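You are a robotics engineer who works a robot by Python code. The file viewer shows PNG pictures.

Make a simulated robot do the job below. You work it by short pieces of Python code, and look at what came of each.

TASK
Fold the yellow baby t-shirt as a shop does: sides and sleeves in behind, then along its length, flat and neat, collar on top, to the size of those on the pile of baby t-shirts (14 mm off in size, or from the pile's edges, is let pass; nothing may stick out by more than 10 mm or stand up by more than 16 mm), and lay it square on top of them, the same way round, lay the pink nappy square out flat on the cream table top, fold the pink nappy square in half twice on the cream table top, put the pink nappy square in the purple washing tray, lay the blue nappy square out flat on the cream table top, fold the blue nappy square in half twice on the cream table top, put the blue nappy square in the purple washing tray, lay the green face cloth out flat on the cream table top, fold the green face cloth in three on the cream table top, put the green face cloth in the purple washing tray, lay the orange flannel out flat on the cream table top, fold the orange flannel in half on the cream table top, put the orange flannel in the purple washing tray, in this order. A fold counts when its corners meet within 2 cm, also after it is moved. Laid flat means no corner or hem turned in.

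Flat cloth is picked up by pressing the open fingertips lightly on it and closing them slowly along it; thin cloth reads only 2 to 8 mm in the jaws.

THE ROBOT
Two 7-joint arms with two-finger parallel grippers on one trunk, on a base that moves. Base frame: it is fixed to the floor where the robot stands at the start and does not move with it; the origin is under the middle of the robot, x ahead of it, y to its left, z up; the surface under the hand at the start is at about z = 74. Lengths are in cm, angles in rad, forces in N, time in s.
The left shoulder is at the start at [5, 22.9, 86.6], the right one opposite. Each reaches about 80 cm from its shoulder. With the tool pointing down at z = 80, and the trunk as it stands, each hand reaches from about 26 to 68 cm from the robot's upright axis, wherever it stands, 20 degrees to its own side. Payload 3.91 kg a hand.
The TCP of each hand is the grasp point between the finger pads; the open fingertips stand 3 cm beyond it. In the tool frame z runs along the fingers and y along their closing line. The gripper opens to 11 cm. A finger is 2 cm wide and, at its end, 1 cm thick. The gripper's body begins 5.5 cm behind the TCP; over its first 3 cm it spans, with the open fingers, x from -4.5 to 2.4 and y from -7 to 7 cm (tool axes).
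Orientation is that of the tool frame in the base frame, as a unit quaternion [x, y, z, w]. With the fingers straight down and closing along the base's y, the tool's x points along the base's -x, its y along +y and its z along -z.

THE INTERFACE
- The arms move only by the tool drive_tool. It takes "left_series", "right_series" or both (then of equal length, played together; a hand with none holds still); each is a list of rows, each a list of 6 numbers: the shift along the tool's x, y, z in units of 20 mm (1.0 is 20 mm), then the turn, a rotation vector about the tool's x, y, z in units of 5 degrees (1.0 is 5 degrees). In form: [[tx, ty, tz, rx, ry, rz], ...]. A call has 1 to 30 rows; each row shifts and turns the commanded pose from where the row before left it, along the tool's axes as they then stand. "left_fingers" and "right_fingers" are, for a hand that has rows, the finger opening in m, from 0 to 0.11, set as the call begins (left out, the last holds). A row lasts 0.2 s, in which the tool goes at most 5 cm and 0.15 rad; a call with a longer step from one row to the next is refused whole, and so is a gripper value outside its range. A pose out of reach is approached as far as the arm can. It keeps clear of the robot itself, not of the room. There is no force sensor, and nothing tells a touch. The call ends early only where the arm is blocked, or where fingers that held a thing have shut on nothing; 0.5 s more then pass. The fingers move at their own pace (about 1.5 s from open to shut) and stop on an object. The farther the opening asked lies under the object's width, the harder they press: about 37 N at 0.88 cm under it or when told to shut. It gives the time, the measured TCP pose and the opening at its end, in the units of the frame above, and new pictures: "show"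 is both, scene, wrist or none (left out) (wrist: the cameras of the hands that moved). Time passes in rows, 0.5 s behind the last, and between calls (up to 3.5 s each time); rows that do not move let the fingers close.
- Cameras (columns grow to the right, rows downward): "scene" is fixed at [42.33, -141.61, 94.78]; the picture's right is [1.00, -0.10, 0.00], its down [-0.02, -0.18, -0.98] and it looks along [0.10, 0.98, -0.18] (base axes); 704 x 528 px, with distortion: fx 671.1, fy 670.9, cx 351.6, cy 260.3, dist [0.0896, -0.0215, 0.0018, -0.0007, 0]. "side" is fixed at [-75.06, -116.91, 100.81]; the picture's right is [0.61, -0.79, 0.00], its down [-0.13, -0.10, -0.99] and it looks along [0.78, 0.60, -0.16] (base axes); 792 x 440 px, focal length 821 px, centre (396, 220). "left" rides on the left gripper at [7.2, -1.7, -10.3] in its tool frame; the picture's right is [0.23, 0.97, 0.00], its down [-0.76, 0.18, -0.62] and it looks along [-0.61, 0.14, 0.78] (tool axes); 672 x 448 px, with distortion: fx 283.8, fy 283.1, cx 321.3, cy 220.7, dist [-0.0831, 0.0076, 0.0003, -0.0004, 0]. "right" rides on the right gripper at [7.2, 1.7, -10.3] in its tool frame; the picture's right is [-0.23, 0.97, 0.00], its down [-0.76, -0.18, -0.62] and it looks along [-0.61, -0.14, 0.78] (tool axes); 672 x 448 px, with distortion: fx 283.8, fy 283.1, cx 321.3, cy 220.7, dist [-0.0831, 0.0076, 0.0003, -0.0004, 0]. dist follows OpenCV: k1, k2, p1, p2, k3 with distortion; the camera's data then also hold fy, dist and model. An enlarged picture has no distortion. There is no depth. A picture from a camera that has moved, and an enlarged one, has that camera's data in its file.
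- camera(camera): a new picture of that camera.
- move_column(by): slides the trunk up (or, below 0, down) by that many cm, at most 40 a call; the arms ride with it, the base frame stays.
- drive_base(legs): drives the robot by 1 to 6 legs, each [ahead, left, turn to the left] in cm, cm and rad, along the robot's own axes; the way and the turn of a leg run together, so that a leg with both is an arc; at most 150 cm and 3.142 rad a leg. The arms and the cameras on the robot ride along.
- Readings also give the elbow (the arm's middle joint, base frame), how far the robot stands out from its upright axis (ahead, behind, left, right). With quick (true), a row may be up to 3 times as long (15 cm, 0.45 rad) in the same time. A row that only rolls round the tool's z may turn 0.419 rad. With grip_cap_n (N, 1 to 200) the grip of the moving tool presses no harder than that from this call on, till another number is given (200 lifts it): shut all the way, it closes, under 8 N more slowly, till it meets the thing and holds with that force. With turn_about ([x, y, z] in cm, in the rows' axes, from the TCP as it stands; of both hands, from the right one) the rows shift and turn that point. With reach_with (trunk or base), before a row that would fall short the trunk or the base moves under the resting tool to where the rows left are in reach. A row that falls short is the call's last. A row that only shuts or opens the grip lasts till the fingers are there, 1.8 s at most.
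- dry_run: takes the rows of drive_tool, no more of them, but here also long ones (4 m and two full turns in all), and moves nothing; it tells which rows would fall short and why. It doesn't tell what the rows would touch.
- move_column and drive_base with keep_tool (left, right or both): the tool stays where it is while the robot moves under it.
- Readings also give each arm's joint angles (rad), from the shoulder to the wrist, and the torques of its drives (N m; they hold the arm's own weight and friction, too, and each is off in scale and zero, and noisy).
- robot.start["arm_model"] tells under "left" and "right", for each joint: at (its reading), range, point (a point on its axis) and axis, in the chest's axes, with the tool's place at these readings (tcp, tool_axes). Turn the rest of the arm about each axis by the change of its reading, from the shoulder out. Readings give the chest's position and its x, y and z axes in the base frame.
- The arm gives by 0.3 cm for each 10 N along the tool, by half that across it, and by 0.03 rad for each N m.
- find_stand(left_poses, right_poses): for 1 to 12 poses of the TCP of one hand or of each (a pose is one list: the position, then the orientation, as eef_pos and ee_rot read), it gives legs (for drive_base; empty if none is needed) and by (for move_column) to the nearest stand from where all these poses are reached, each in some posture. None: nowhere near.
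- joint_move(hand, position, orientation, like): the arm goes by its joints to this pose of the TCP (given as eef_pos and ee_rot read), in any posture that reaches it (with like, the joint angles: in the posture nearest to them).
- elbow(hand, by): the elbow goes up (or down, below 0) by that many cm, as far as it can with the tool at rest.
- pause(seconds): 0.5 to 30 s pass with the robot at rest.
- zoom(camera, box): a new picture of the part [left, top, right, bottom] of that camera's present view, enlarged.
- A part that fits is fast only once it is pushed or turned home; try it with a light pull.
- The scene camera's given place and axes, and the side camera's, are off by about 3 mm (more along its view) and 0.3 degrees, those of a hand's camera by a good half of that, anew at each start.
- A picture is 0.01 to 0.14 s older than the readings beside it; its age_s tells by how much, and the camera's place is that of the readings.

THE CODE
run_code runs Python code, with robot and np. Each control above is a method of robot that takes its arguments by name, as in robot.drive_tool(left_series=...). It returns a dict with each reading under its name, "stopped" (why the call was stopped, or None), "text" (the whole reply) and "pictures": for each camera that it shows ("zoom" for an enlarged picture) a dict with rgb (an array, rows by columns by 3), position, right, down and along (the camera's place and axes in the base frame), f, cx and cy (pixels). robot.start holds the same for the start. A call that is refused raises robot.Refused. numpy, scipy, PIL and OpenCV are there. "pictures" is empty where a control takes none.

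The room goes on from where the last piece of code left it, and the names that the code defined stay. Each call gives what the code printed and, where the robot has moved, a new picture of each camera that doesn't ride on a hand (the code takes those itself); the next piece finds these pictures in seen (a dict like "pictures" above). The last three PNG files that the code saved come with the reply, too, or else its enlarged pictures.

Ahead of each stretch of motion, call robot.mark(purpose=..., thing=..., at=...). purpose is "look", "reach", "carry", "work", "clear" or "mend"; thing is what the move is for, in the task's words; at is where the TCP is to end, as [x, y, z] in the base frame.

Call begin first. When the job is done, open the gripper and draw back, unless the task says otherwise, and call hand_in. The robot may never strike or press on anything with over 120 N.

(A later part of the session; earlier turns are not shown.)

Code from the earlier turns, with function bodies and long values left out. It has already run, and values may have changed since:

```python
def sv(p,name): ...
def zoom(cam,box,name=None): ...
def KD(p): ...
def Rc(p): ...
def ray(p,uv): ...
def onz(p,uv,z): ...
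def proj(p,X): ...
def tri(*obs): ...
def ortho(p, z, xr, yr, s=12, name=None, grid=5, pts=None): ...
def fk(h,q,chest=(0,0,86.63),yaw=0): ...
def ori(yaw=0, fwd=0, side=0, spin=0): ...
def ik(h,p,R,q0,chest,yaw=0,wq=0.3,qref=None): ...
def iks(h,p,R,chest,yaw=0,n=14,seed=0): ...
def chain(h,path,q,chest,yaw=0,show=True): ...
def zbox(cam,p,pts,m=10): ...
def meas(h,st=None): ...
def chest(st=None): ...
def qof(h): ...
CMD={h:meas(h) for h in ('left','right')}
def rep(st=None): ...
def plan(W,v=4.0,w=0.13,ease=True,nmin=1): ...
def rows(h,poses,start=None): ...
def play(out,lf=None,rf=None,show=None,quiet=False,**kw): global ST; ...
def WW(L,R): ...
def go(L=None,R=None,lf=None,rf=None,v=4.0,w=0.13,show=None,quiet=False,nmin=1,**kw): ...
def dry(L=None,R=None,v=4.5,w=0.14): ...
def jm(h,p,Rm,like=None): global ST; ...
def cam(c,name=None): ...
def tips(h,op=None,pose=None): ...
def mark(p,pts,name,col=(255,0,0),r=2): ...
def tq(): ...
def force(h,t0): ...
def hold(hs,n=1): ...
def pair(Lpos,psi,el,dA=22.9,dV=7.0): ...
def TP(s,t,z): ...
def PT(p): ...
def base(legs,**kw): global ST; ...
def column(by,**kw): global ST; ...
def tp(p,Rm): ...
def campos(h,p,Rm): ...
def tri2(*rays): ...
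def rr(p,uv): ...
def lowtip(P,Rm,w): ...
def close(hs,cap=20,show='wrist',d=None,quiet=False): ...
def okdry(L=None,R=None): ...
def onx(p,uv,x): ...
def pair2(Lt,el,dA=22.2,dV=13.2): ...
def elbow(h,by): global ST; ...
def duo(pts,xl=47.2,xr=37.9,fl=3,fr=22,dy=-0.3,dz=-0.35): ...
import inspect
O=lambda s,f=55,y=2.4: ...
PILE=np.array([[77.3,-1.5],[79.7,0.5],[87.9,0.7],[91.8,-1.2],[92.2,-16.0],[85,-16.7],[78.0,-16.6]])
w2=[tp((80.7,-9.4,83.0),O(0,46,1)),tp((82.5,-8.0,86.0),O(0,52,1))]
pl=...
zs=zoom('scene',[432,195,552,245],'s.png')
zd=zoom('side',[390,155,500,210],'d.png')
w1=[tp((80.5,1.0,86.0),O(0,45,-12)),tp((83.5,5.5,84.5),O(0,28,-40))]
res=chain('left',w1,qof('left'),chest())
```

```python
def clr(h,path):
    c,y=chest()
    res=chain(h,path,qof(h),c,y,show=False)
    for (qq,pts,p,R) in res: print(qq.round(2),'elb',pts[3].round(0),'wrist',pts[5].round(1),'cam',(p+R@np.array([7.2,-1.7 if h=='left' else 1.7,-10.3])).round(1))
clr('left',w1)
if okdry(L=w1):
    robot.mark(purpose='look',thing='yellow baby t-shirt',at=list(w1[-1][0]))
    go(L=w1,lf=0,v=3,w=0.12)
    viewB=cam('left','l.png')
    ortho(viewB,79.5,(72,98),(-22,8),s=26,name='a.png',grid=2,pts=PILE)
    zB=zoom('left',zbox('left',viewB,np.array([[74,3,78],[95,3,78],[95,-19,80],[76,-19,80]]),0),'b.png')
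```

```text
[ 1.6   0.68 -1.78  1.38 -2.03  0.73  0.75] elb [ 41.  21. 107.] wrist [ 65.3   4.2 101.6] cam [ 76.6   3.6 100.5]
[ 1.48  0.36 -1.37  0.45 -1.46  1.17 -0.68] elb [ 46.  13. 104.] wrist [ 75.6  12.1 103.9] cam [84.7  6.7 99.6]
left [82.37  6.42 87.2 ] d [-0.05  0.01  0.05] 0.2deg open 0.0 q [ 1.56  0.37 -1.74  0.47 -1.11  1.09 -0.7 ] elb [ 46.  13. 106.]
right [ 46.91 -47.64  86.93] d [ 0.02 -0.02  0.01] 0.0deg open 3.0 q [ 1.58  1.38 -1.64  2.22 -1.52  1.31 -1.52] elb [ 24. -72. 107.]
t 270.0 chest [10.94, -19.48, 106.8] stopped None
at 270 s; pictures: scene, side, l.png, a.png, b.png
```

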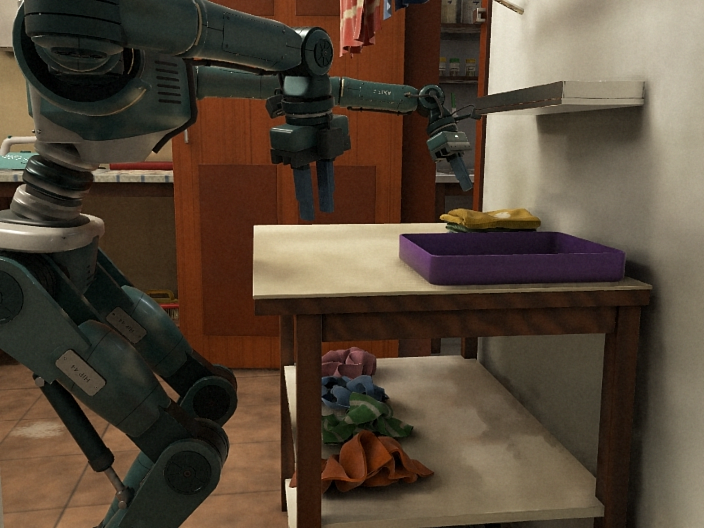

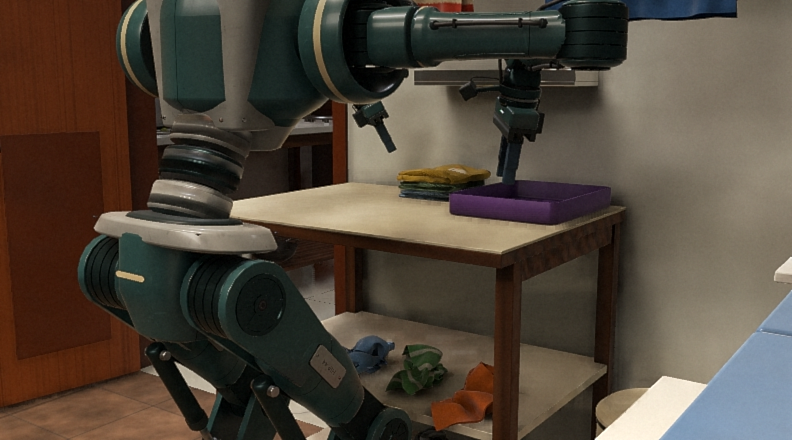

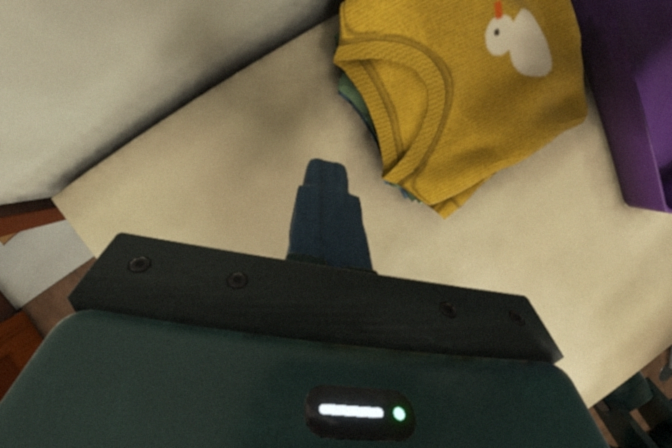

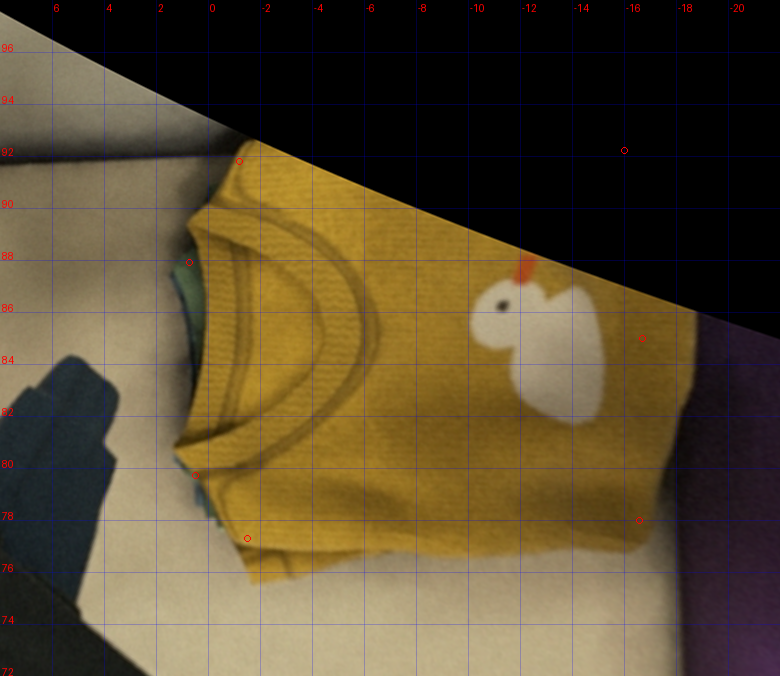

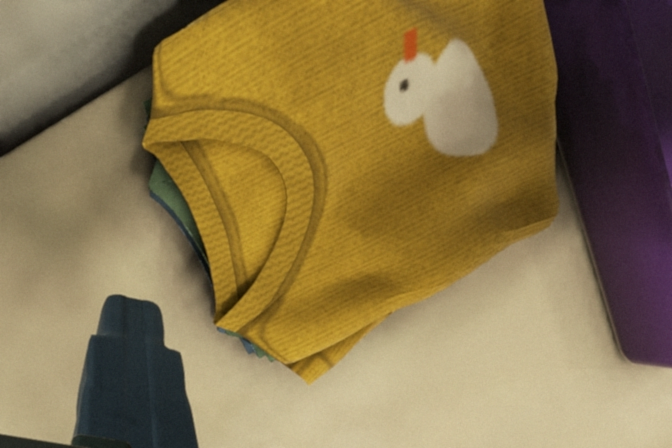

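```python
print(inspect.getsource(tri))
P={'y hem':((50,185),(47,245)),'y shoulder':((62,155),(96,222)),'y near nose':((460,205),(210,285)),'y far nose':((727,160),(639,280)),
'g hem':((62,252),(80,303)),'g shoulder':((72,220),(90,283)),'g near nose':((458,268),(213,326)),'g far nose':((683,228),(615,332)),'eye':((454,127),(417,223)),'far hump':((478,90),(525,195)),'near hump':((265,119),(168,195))}
for k,(a,b) in P.items(): print(k,tri((zd,a),(zs,b)))
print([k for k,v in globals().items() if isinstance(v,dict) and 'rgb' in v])
```

```text
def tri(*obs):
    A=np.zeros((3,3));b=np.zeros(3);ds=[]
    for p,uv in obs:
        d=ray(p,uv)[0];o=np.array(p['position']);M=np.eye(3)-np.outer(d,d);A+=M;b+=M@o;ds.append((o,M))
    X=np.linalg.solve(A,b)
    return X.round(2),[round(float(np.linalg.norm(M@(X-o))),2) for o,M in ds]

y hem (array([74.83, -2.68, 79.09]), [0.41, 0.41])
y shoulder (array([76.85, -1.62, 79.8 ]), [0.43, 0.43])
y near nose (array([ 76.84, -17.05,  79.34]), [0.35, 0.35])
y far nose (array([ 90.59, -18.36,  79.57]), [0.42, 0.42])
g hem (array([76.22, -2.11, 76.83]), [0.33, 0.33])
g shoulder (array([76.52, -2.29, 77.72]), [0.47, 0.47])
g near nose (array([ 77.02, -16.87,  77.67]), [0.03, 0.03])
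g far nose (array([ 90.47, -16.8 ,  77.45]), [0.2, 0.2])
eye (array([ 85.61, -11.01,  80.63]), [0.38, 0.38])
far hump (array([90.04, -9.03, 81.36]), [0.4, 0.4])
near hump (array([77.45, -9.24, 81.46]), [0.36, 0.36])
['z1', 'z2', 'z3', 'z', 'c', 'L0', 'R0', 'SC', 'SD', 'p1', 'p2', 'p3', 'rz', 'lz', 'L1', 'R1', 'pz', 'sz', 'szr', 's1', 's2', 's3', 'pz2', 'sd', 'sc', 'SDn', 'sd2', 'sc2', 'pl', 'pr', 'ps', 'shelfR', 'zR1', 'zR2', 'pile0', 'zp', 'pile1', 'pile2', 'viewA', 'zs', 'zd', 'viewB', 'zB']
at 270 s; pictures: none, as the robot has not moved
```

```python
def body(h,pose=None):
    p,R=pose or CMD[h]
    loc=[[sx,sy,sz] for sx in (-2.6,2.4) for sy in (-7,7) for sz in (-5.5,-8.5)]+[[-4.5,sy,sz] for sy in (-2.2,2.2) for sz in (-7,-11)]
    return np.array([p+R@np.array(l) for l in loc])
w1=[tp((81.5,0.0,86.0),O(0,47,-12)),tp((84.5,-12,84.8),O(12,54,-2)),tp((85.3,-17.1,82.3),O(19,55,-1)),tp((85.3,-16.9,79.5),O(19,55,-1))]
clr('left',w1)
b=body('left',w1[-1]); print(b[np.argsort(b[:,2])[:4]].round(1))
if okdry(L=w1):
    robot.mark(purpose='mend',thing='yellow baby t-shirt',at=list(w1[-1][0]))
    go(L=w1,lf=4.2,v=[3.5,3.5,2.5,1.2],w=0.13)
    pl=cam('left','l.png'); z=zoom('scene',[420,150,560,255],'s.png'); z2=zoom('side',[370,130,500,215],'d.png')
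```

```text
[ 1.48  0.66 -1.61  1.35 -2.13  0.77  0.73] elb [ 42.  21. 104.] wrist [ 65.8   3.3 101. ] cam [ 77.1   2.7 100.3]
[ 1.59  0.16 -1.97  1.08 -2.4   0.91  1.27] elb [ 47.   7. 107.] wrist [ 66.6 -14.1  97.5] cam [ 77.9 -12.9  98.5]
[ 1.51 -0.1  -2.02  0.76 -2.39  0.94  1.2 ] elb [ 46.  -1. 104.] wrist [ 67.2 -20.9  94.2] cam [ 78.5 -19.8  95.6]
[ 1.45 -0.12 -2.04  0.7  -2.42  0.9   1.23] elb [ 46.  -2. 102.] wrist [ 67.2 -20.7  91.4] cam [ 78.5 -19.6  92.8]
[[ 76.7 -24.3  79.8]
 [ 74.5 -19.5  80.7]
 [ 74.2 -24.8  81.4]
 [ 74.6 -15.3  82.2]]
left [ 82.89 -17.43  81.18] d [ 0.06 -0.01  0.05] 0.4deg open 4.2 q [ 1.48 -0.14 -2.15  0.7  -2.33  0.87  1.27] elb [ 46.  -3. 103.]
right [ 46.92 -47.65  86.93] d [ 0.03 -0.03  0.01] 0.0deg open 3.0 q [ 1.59  1.39 -1.64  2.22 -1.52  1.32 -1.52] elb [ 24. -73. 107.]
t 273.4 chest [10.94, -19.5, 106.68] stopped None
at 273 s; pictures: scene, side, l.png, s.png, d.png
```

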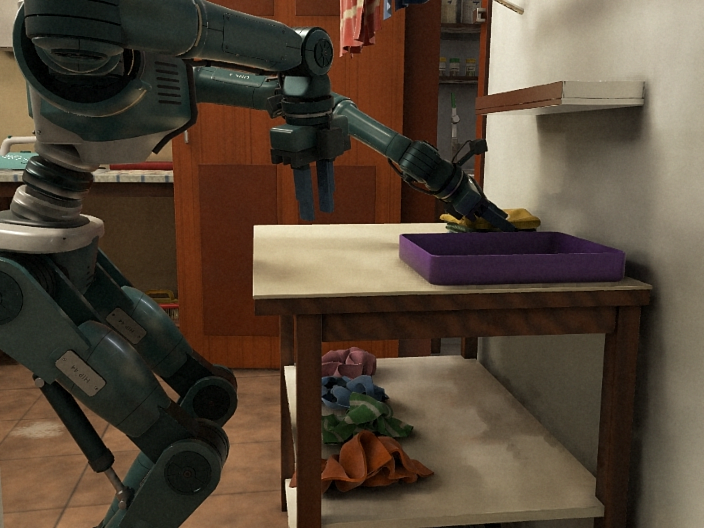

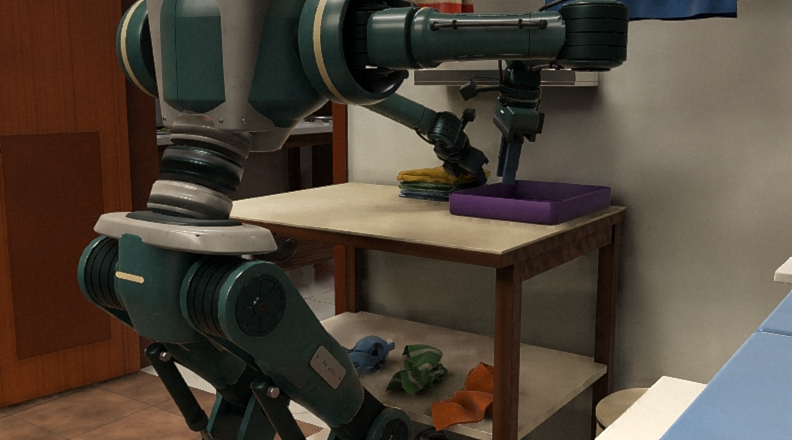

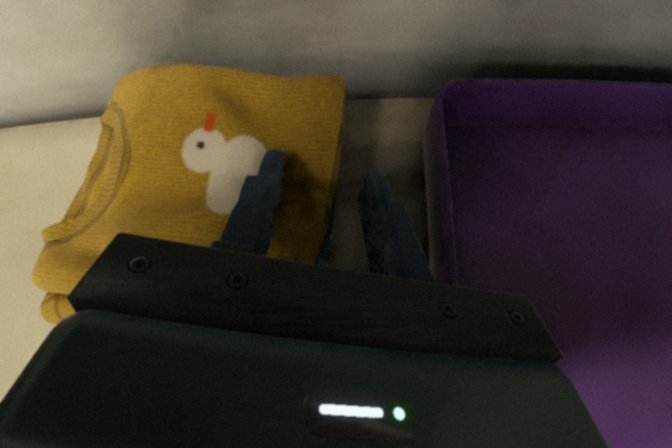

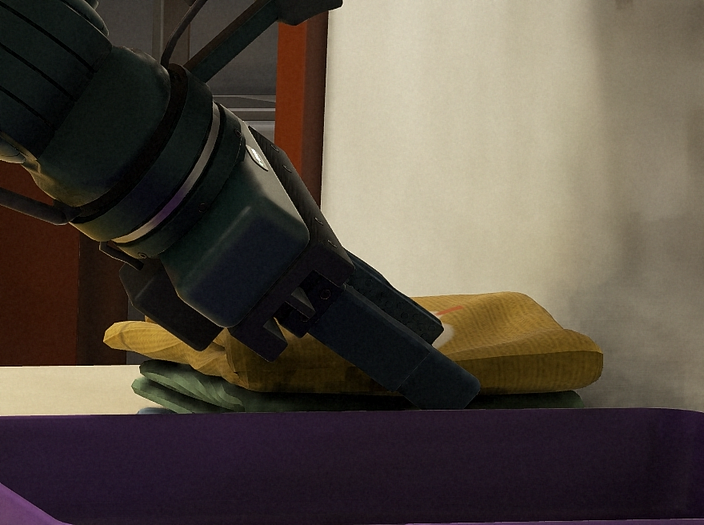

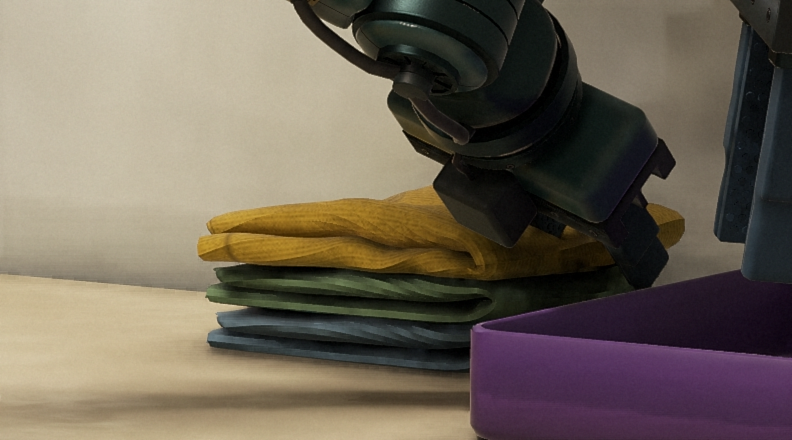

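```python
viewC=pl; print(pl['position'])
ortho(pl,79.3,(72,98),(-24,6),s=26,name='a.png',grid=2,pts=PILE)
zC=zoom('left',[270,60,400,280],'b.png')
```

```text
[ 78.51 -19.59  92.91]
at 273 s; pictures: a.png, b.png
```

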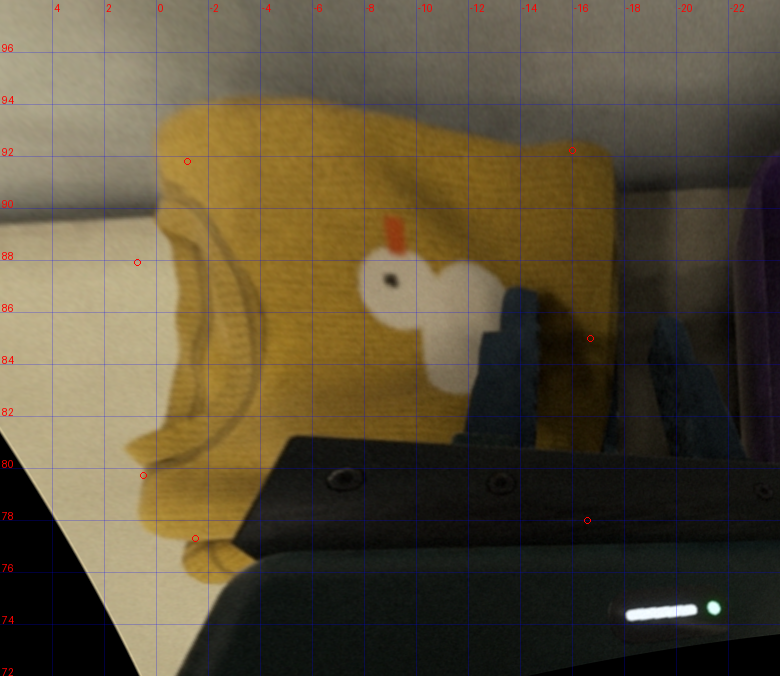

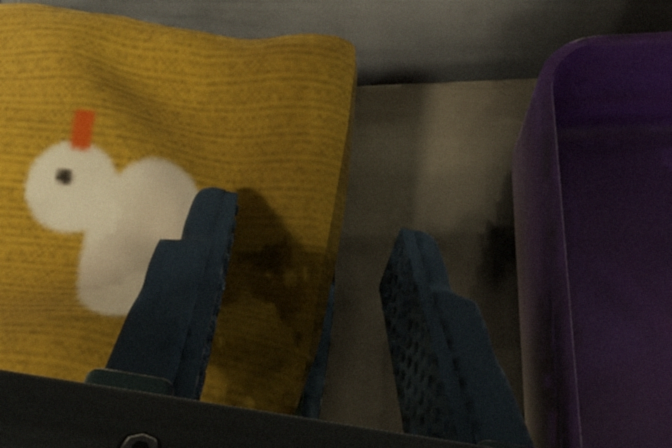

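```python
w1=[tp((85.0,-17.0,82.6),O(17,55,-1))]
w2=[tp((78,-9,85.5),O(6,32,0)),tp((73.2,-3.4,82.0),O(0,10,3)),tp((73.2,-3.3,78.7),O(0,8,3))]
clr('left',w1+w2)
if okdry(L=w1+w2):
    robot.mark(purpose='reach',thing='yellow baby t-shirt',at=list(w2[-1][0]))
    go(L=w1,v=1.6,w=0.1,quiet=True)
    go(L=w2,lf=0,v=[3.5,3.0,1.4],w=0.13)
    pl=cam('left','l.png'); z=zoom('scene',[400,170,540,275],'s.png'); z2=zoom('side',[370,130,500,215],'d.png')
    ortho(pl,79.2,(68,92),(-18,6),s=28,name='a.png',grid=2,pts=PILE)
```

```text
[ 1.53 -0.07 -2.03  0.82 -2.38  0.93  1.25] elb [ 47.  -0. 105.] wrist [ 66.9 -20.4  94.7] cam [ 78.2 -19.2  96. ]
[ 1.64  0.3  -1.77  1.21 -1.98  1.17  1.01] elb [ 46.  11. 108.] wrist [ 66.3 -11.  104.1] cam [ 77.1  -8.9 100.7]
[ 1.57  0.41 -1.67  1.11 -1.65  1.35  0.77] elb [ 45.  14. 106.] wrist [ 69.4  -3.6 103.7] cam [77.9 -1.5 96.3]
[ 1.51  0.38 -1.67  1.03 -1.65  1.33  0.73] elb [ 45.  13. 105.] wrist [ 70.1  -3.5 100.5] cam [78.4 -1.3 92.9]
left [72.78 -3.29 81.74] d [-0.    0.03  0.07] 0.3deg open 0.0 q [ 1.61  0.36 -1.88  1.04 -1.49  1.23  0.73] elb [ 46.  13. 107.]
right [ 46.91 -47.64  86.94] d [ 0.02 -0.02  0.02] 0.0deg open 3.0 q [ 1.59  1.38 -1.64  2.22 -1.52  1.31 -1.52] elb [ 24. -73. 107.]
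t 276.8 chest [10.94, -19.49, 106.7] stopped None
at 277 s; pictures: scene, side, s.png, d.png, a.png
```

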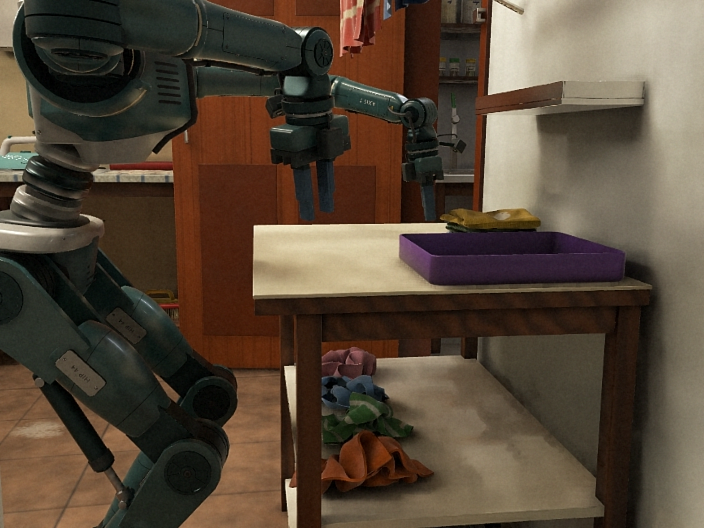

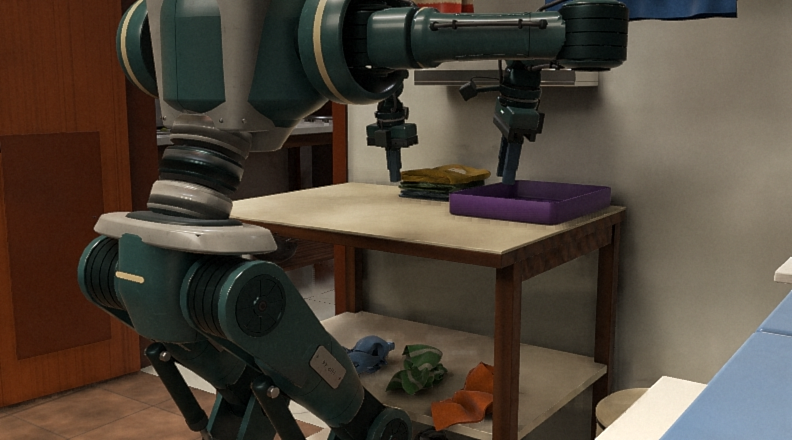

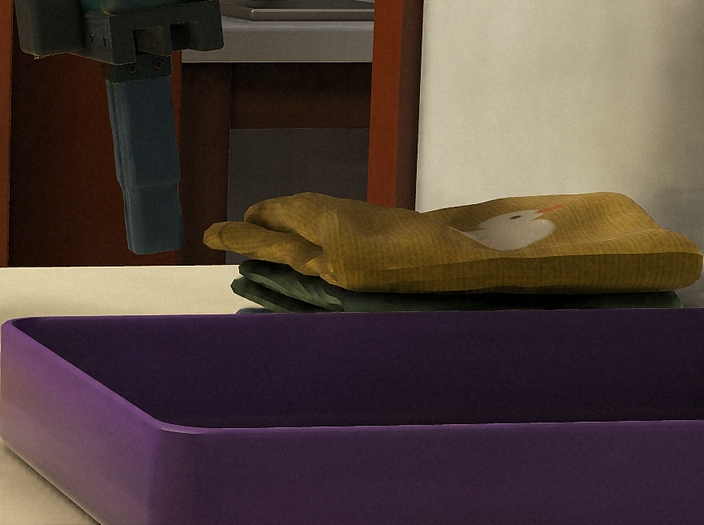

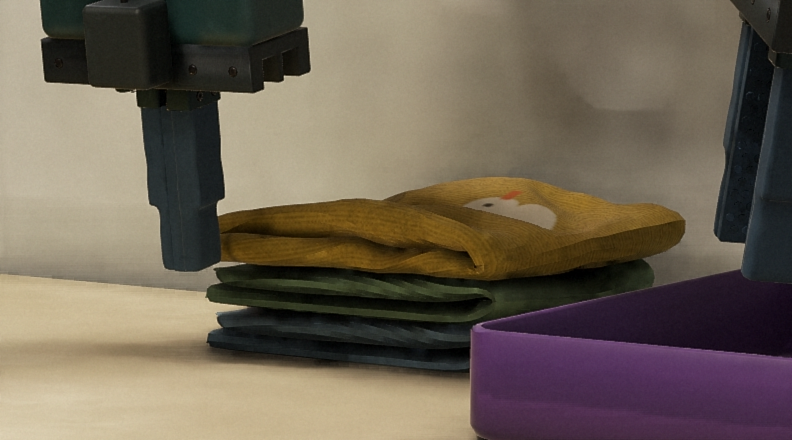

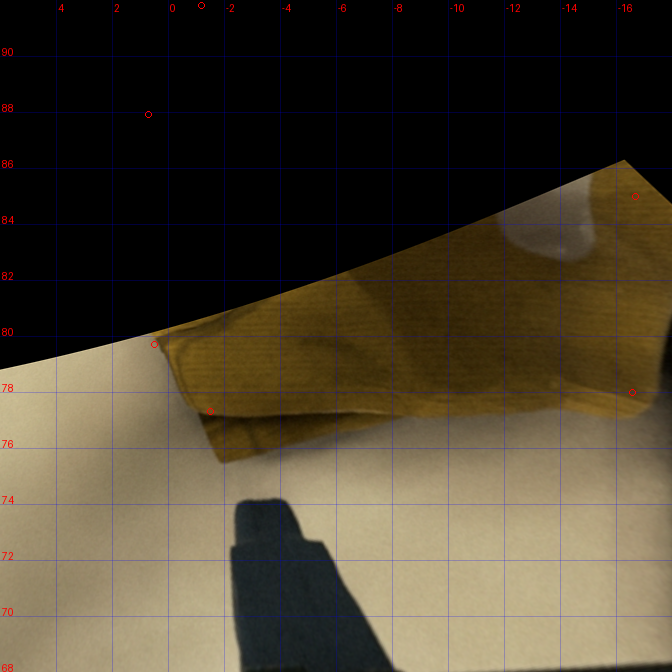

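```python
w1=[tp((74.5,-3.0,78.45),O(0,6,3)),tp((76.35,-2.8,78.55),O(0,6,3))]
if okdry(L=w1):
    robot.mark(purpose='work',thing='yellow baby t-shirt',at=list(w1[-1][0]))
    go(L=w1,v=[0.6,0.4],w=0.1)
    pl=cam('left','l.png'); z=zoom('scene',[420,170,560,275],'s.png'); z2=zoom('side',[370,130,500,215],'d.png')
    ortho(pl,79.2,(68,92),(-18,6),s=28,name='a.png',grid=2,pts=PILE)
```

```text
left [76.03 -2.83 81.62] d [-0.01 -0.01  0.09] 0.2deg open 0.0 q [ 1.55  0.22 -1.84  0.69 -1.42  1.29  0.52] elb [ 47.   8. 106.]
right [ 46.91 -47.64  86.94] d [ 0.02 -0.02  0.02] 0.0deg open 3.0 q [ 1.59  1.39 -1.64  2.22 -1.52  1.31 -1.52] elb [ 24. -73. 107.]
t 279.0 chest [10.94, -19.49, 106.7] stopped None
at 279 s; pictures: scene, side, s.png, d.png, a.png
```

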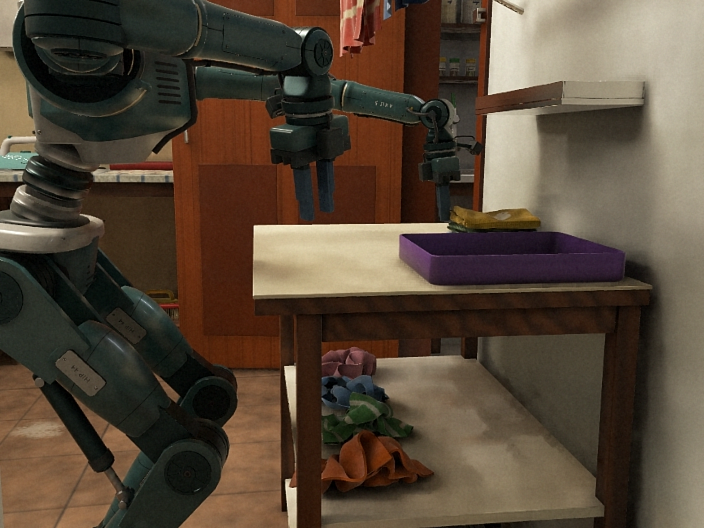

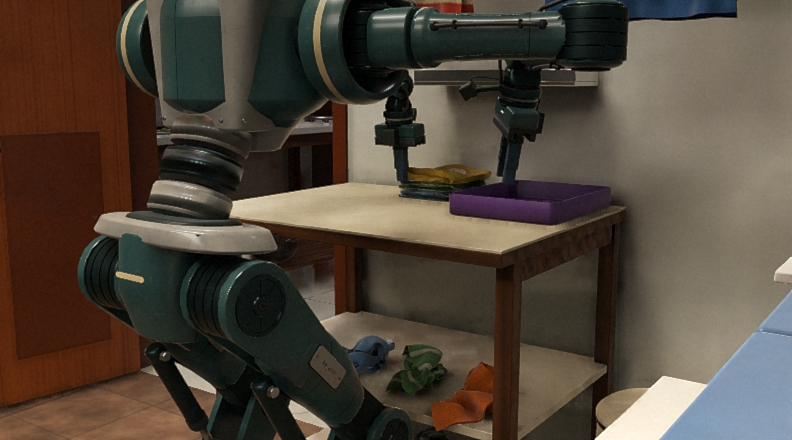

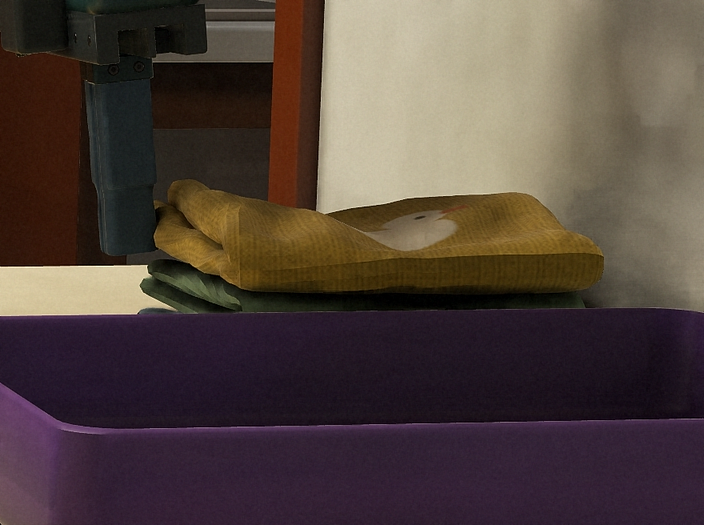

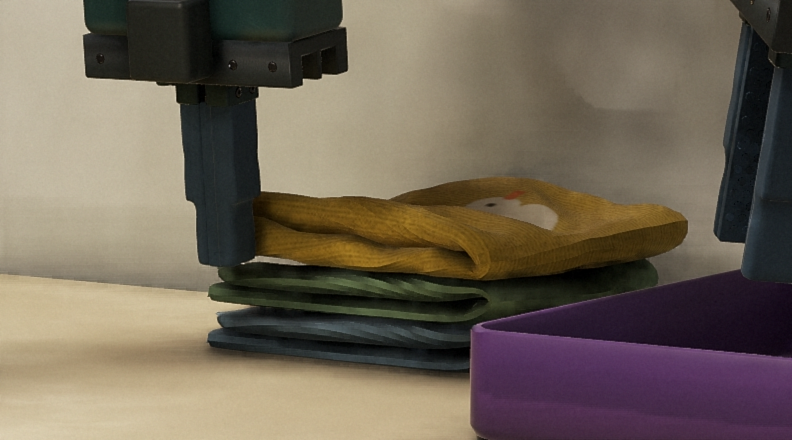

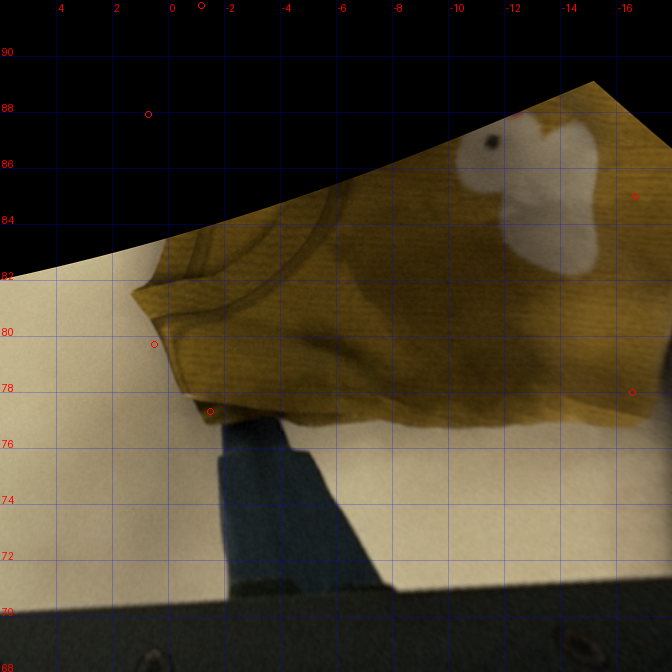

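```python
w1=[tp((75.0,-2.9,78.7),O(0,7,3)),tp((74.6,-3.5,81.0),O(0,16,3)),tp((77.5,-6.0,85.0),O(0,42,2))]
if okdry(L=w1):
    robot.mark(purpose='clear',thing='yellow baby t-shirt',at=list(w1[-1][0]))
    go(L=w1,v=[0.8,1.8,2.5],w=0.13)
    pl=cam('left','l.png'); z=zoom('scene',[432,195,552,245],'s.png'); z2=zoom('side',[390,155,500,210],'d.png')
    ortho(pl,80.0,(72,98),(-22,8),s=26,name='a.png',grid=2,pts=PILE); print(pl['position'])
```

```text
left [75.47 -6.06 87.31] d [-0.02  0.01  0.08] 0.3deg open 0.0 q [ 1.76  0.44 -2.03  1.46 -2.12  0.92  1.36] elb [ 44.  15. 111.]
right [ 46.92 -47.64  86.94] d [ 0.03 -0.02  0.02] 0.0deg open 3.0 q [ 1.59  1.39 -1.64  2.22 -1.52  1.32 -1.52] elb [ 24. -73. 107.]
t 281.1 chest [10.94, -19.49, 106.65] stopped None
[73.88 -4.38 99.78]
at 281 s; pictures: scene, side, s.png, d.png, a.png
```

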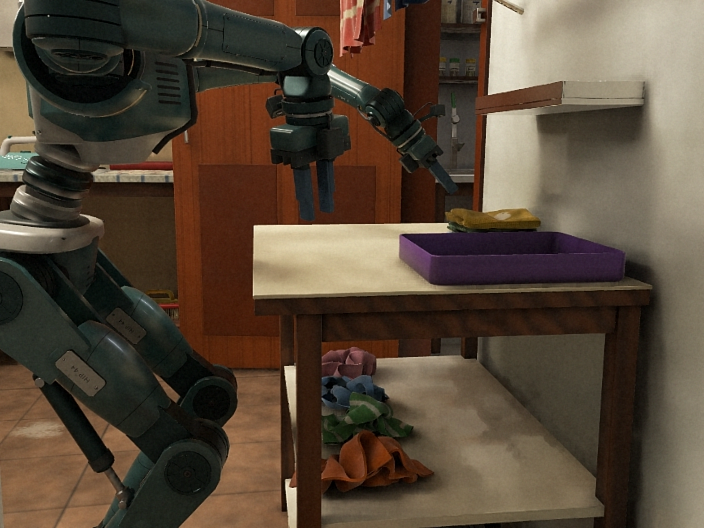

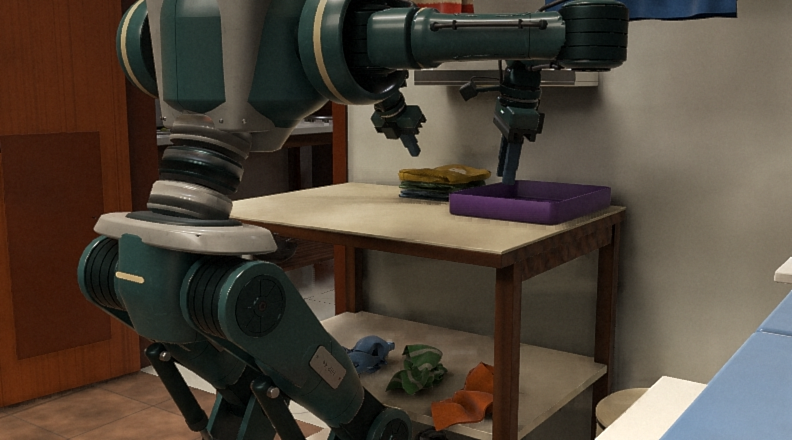

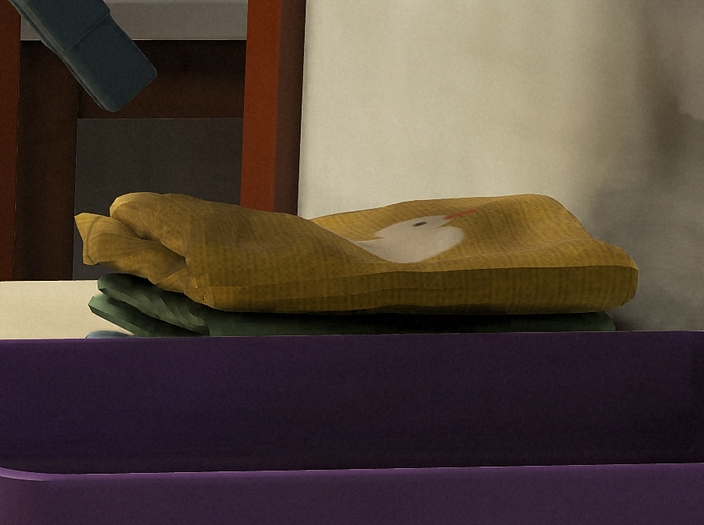

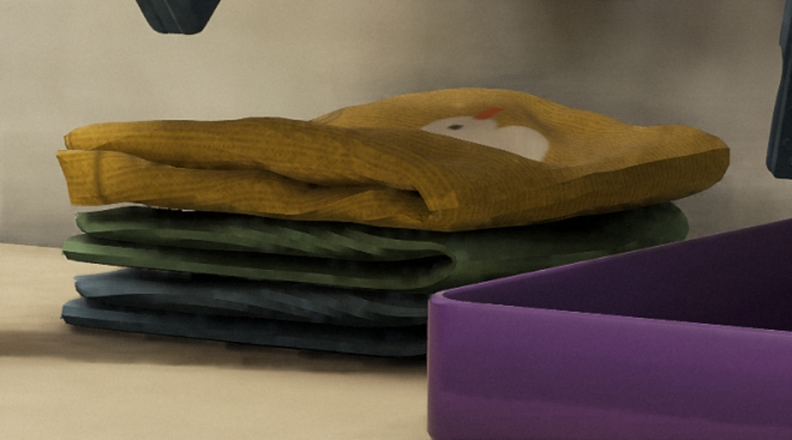

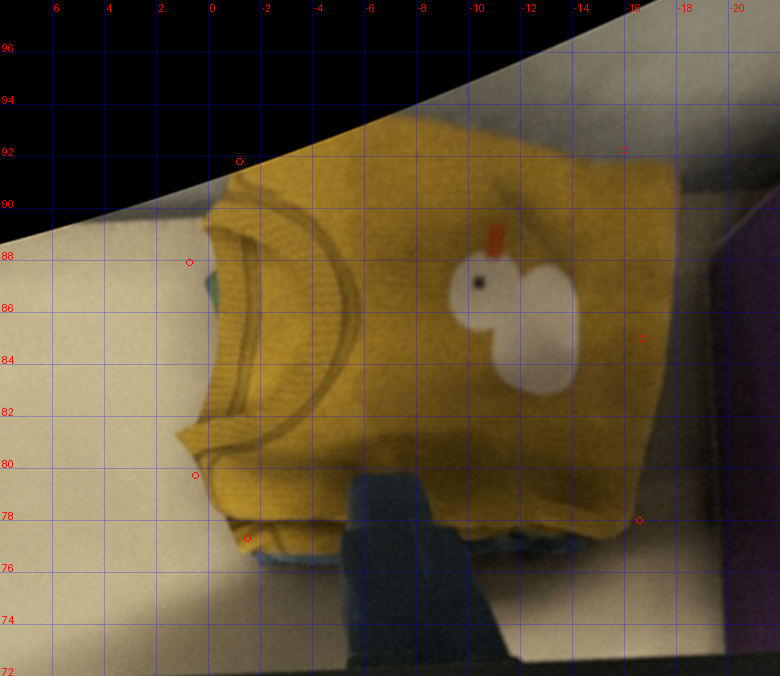

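```python
w1=[tp((85.5,-8.5,84.2),O(0,54,1)),tp((90.0,-9.2,83.0),O(0,56,1)),tp((90.1,-9.2,80.65),O(0,56,1))]
w2=[tp((89.9,-7.9,80.65),O(0,56,1))]
clr('left',w1+w2)
if okdry(L=w1+w2):
    robot.mark(purpose='work',thing='yellow baby t-shirt',at=list(w2[-1][0]))
    go(L=w1,lf=5.5,v=[3,2.2,1.0],w=0.12,quiet=True)
    go(L=w2,v=0.4,w=0.1)
    pl=cam('left','l.png'); z=zoom('scene',[432,195,552,245],'s.png'); z2=zoom('side',[390,155,500,210],'d.png')
    ortho(pl,80.0,(72,98),(-22,8),s=26,name='a.png',grid=2,pts=PILE); print(pl['position'])
```

```text
[ 1.6   0.27 -1.97  1.1  -2.37  0.76  1.4 ] elb [ 46.  10. 107.] wrist [67.7 -8.8 97.1] cam [78.9 -6.9 97.8]
[ 1.5   0.11 -1.94  0.73 -2.29  0.62  1.23] elb [ 47.   5. 104.] wrist [71.8 -9.5 95.3] cam [83.  -7.6 96.4]
[ 1.45  0.08 -1.95  0.66 -2.31  0.58  1.25] elb [ 47.   4. 102.] wrist [71.9 -9.5 93. ] cam [83.1 -7.6 94.1]
[ 1.46  0.12 -1.96  0.71 -2.33  0.58  1.27] elb [ 47.   5. 103.] wrist [71.7 -8.2 93. ] cam [82.9 -6.3 94.1]
left [87.47 -7.95 82.44] d [ 0.06 -0.01  0.11] 0.3deg open 5.49 q [ 1.48  0.12 -2.02  0.71 -2.3   0.56  1.31] elb [ 47.   5. 103.]
right [ 46.91 -47.64  86.93] d [ 0.02 -0.02  0.01] 0.0deg open 3.0 q [ 1.59  1.39 -1.64  2.22 -1.52  1.32 -1.52] elb [ 24. -73. 107.]
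t 284.5 chest [10.94, -19.49, 106.64] stopped None
[82.88 -6.36 94.17]
at 285 s; pictures: scene, side, s.png, d.png, a.png
```

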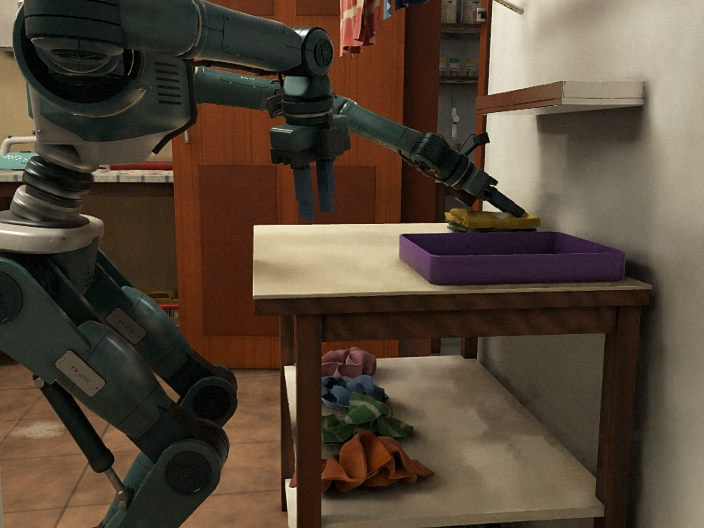

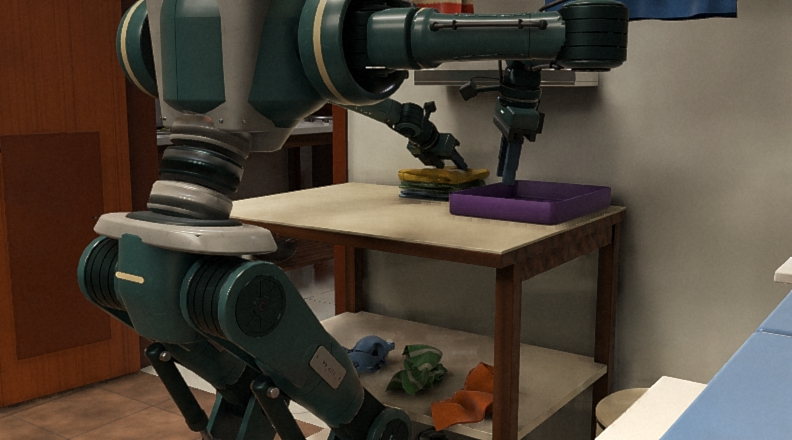

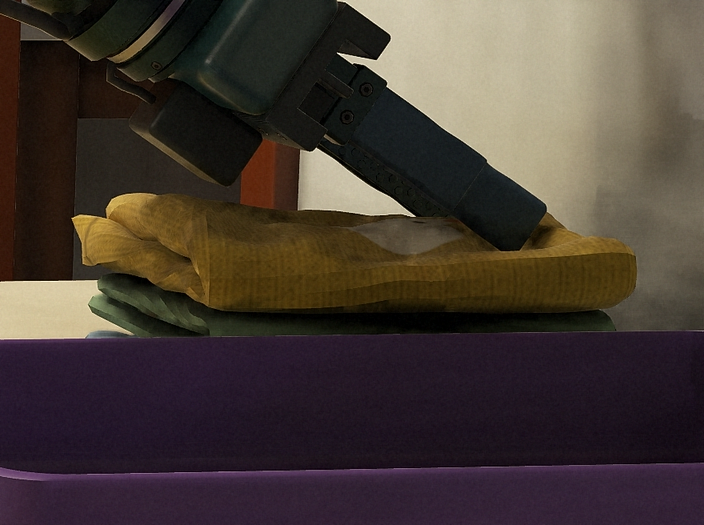

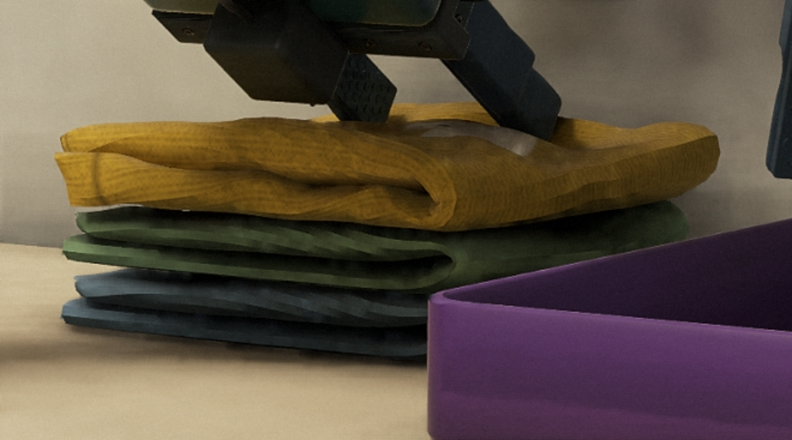

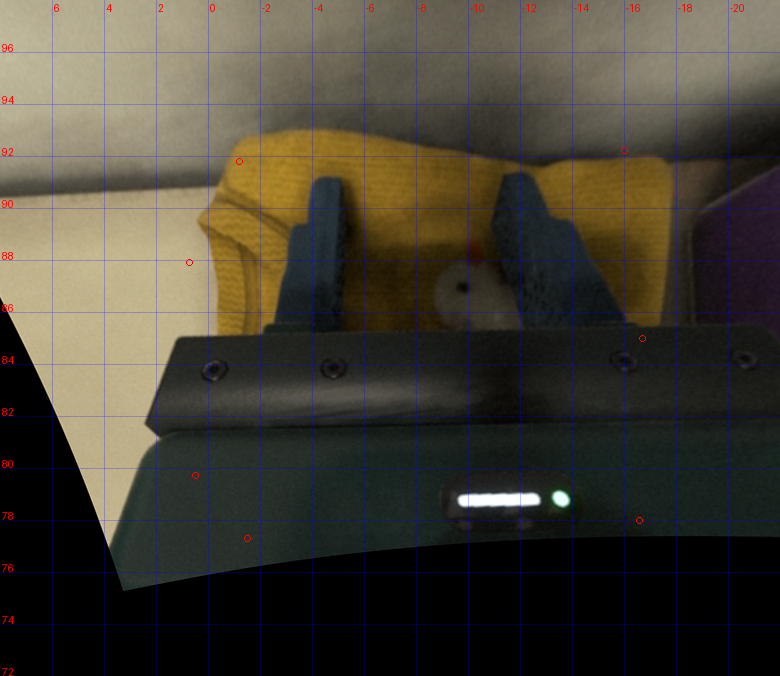

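```python
w1=[tp((89.8,-7.2,80.45),O(0,56,1))]
w2=[tp((89.4,-7.2,82.6),O(0,56,1)),tp((84,-9.0,85.0),O(0,54,1)),tp((78.5,-12.0,86.0),O(0,50,1))]
if okdry(L=w1+w2):
    go(L=w1,v=0.35,w=0.1,quiet=True)
    robot.mark(purpose='clear',thing='yellow baby t-shirt',at=list(w2[-1][0]))
    go(L=w2,v=[1.0,2.6,3],w=0.12)
    pl=cam('left','l.png'); z=zoom('scene',[432,195,552,245],'s.png'); z2=zoom('side',[390,155,500,210],'d.png')
    ortho(pl,80.0,(72,98),(-22,8),s=26,name='a.png',grid=2,pts=PILE); print(pl['position'])
```

```text
left [ 76.24 -12.02  87.99] d [0.04 0.02 0.06] 0.3deg open 5.49 q [ 1.73  0.3  -2.03  1.43 -2.32  0.95  1.56] elb [ 46.  11. 111.]
right [ 46.92 -47.64  86.92] d [ 0.03 -0.02  0.  ] 0.0deg open 3.0 q [ 1.59  1.38 -1.64  2.22 -1.52  1.31 -1.52] elb [ 24. -73. 107.]
t 287.8 chest [10.95, -19.49, 106.71] stopped None
[ 72.92 -10.37 100.12]
at 288 s; pictures: scene, side, s.png, d.png, a.png
```

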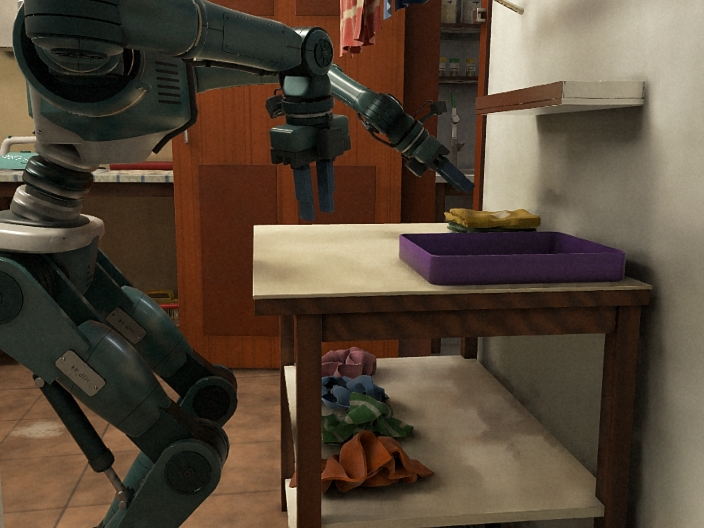

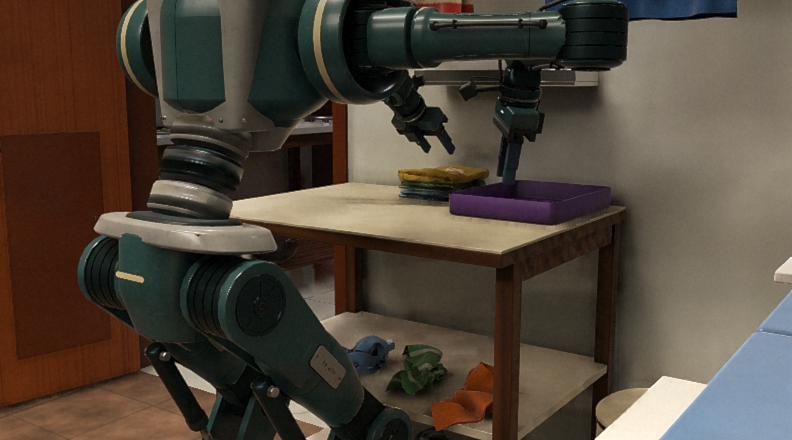

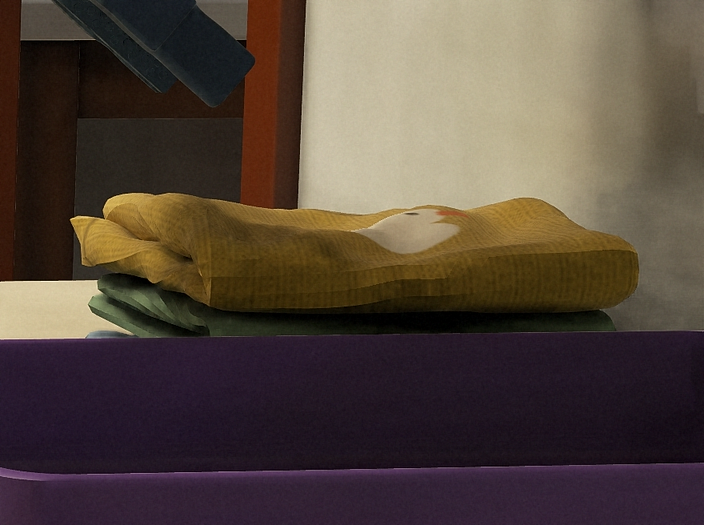

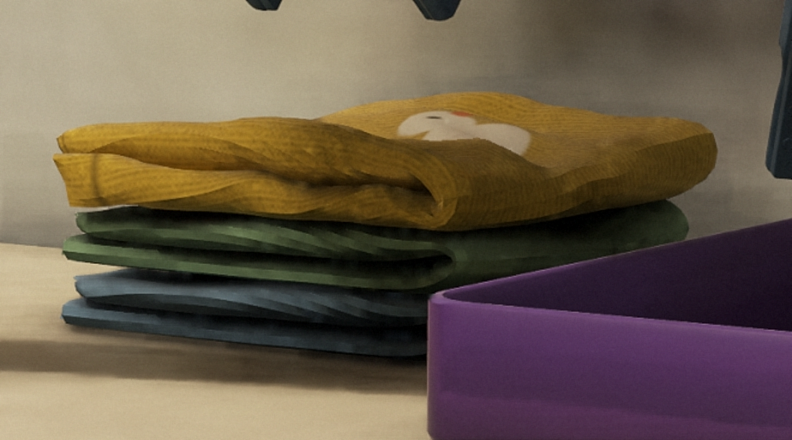

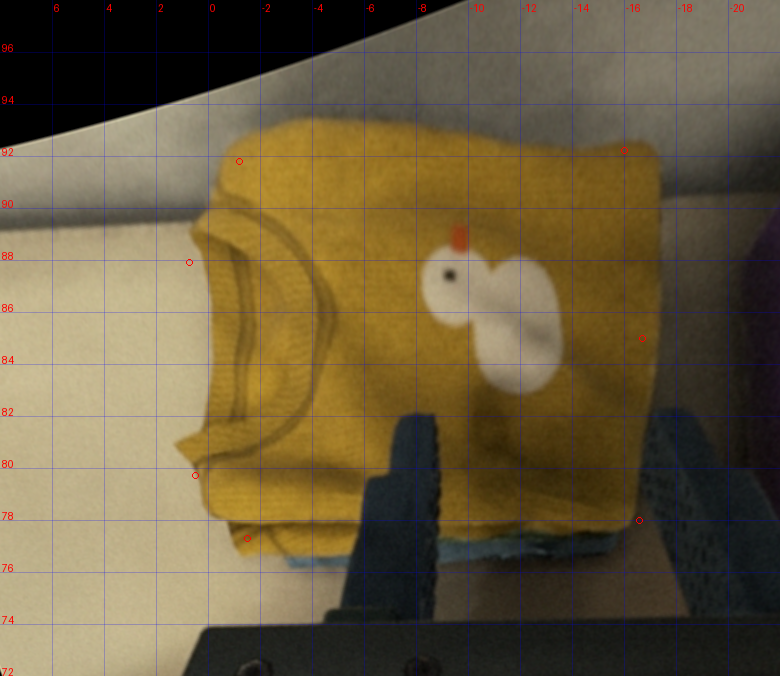

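```python
viewD=pl; zs=z; zd=z2
zD=zoom('left',zbox('left',pl,np.array([[74,3,79],[82,3,79],[82,-9,80],[74,-9,80]]),0),'a.png')
P={'hem top':((54,157),(71,218)),'hem bottom':((70,204),(83,262)),'shoulder':((57,140),(104,207)),'g hem':((63,250),(89,303)),'g shoulder':((77,219),(98,282)),'far nose':((717,155),(639,275)),'g far':((688,226),(617,332)),'near hump':((270,118),(185,194)),'far hump':((478,93),(530,198))}
for k,(a,b) in P.items(): print(k,tri((zd,a),(zs,b)))
```

```text
hem top (array([75.82, -2.08, 79.93]), [0.35, 0.35])
hem bottom (array([76.21, -2.43, 78.39]), [0.36, 0.36])
shoulder (array([77.26, -1.11, 80.25]), [0.4, 0.4])
g hem (array([76.61, -1.85, 76.82]), [0.35, 0.35])
g shoulder (array([76.82, -2.26, 77.73]), [0.45, 0.45])
far nose (array([ 90.77, -17.87,  79.67]), [0.42, 0.42])
g far (array([ 90.47, -17.  ,  77.51]), [0.23, 0.23])
near hump (array([78.11, -8.96, 81.44]), [0.34, 0.34])
far hump (array([90.28, -8.87, 81.23]), [0.4, 0.4])
at 288 s; pictures: a.png
```

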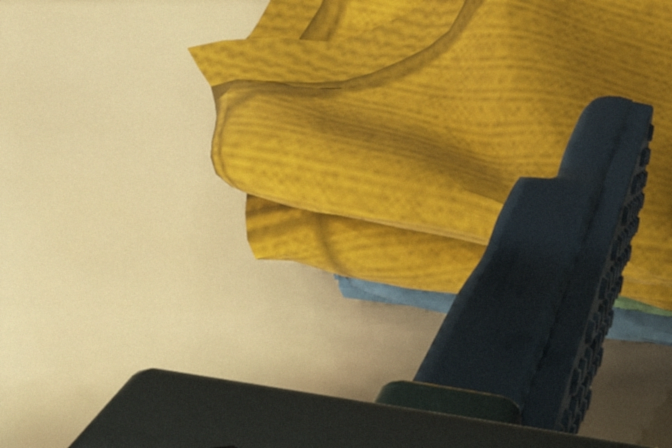

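```python
w1=[tp((74.6,-4.0,82.0),O(0,46,2)),tp((74.9,-2.5,78.95),O(0,45,2))]
w2=[tp((77.45,-2.4,78.95),O(0,45,2))]
if okdry(L=w1+w2):
    robot.mark(purpose='work',thing='yellow baby t-shirt',at=list(w2[-1][0]))
    go(L=w1,lf=0,v=[2.5,1.3],w=0.12,quiet=True)
    z0=zoom('scene',[420,195,500,245],'b.png')
    go(L=w2,v=0.5,w=0.1)
    pl=cam('left','l.png'); z=zoom('scene',[432,195,552,245],'s.png'); z2=zoom('side',[390,155,500,210],'d.png')
    ortho(pl,80.0,(72,98),(-22,8),s=26,name='a.png',grid=2,pts=PILE); print(pl['position'])
```

```text
left [75.35 -2.51 81.13] d [ 0.02 -0.04  0.06] 0.4deg open 0.0 q [ 1.67  0.5  -2.12  1.47 -2.35  0.8   1.52] elb [ 44.  17. 108.]
right [ 46.92 -47.64  86.95] d [ 0.03 -0.02  0.03] 0.0deg open 3.0 q [ 1.59  1.39 -1.63  2.22 -1.52  1.32 -1.52] elb [ 24. -72. 107.]
t 291.8 chest [10.93, -19.5, 106.53] stopped None
[73.07 -0.91 93.5 ]
at 292 s; pictures: scene, side, s.png, d.png, a.png
```

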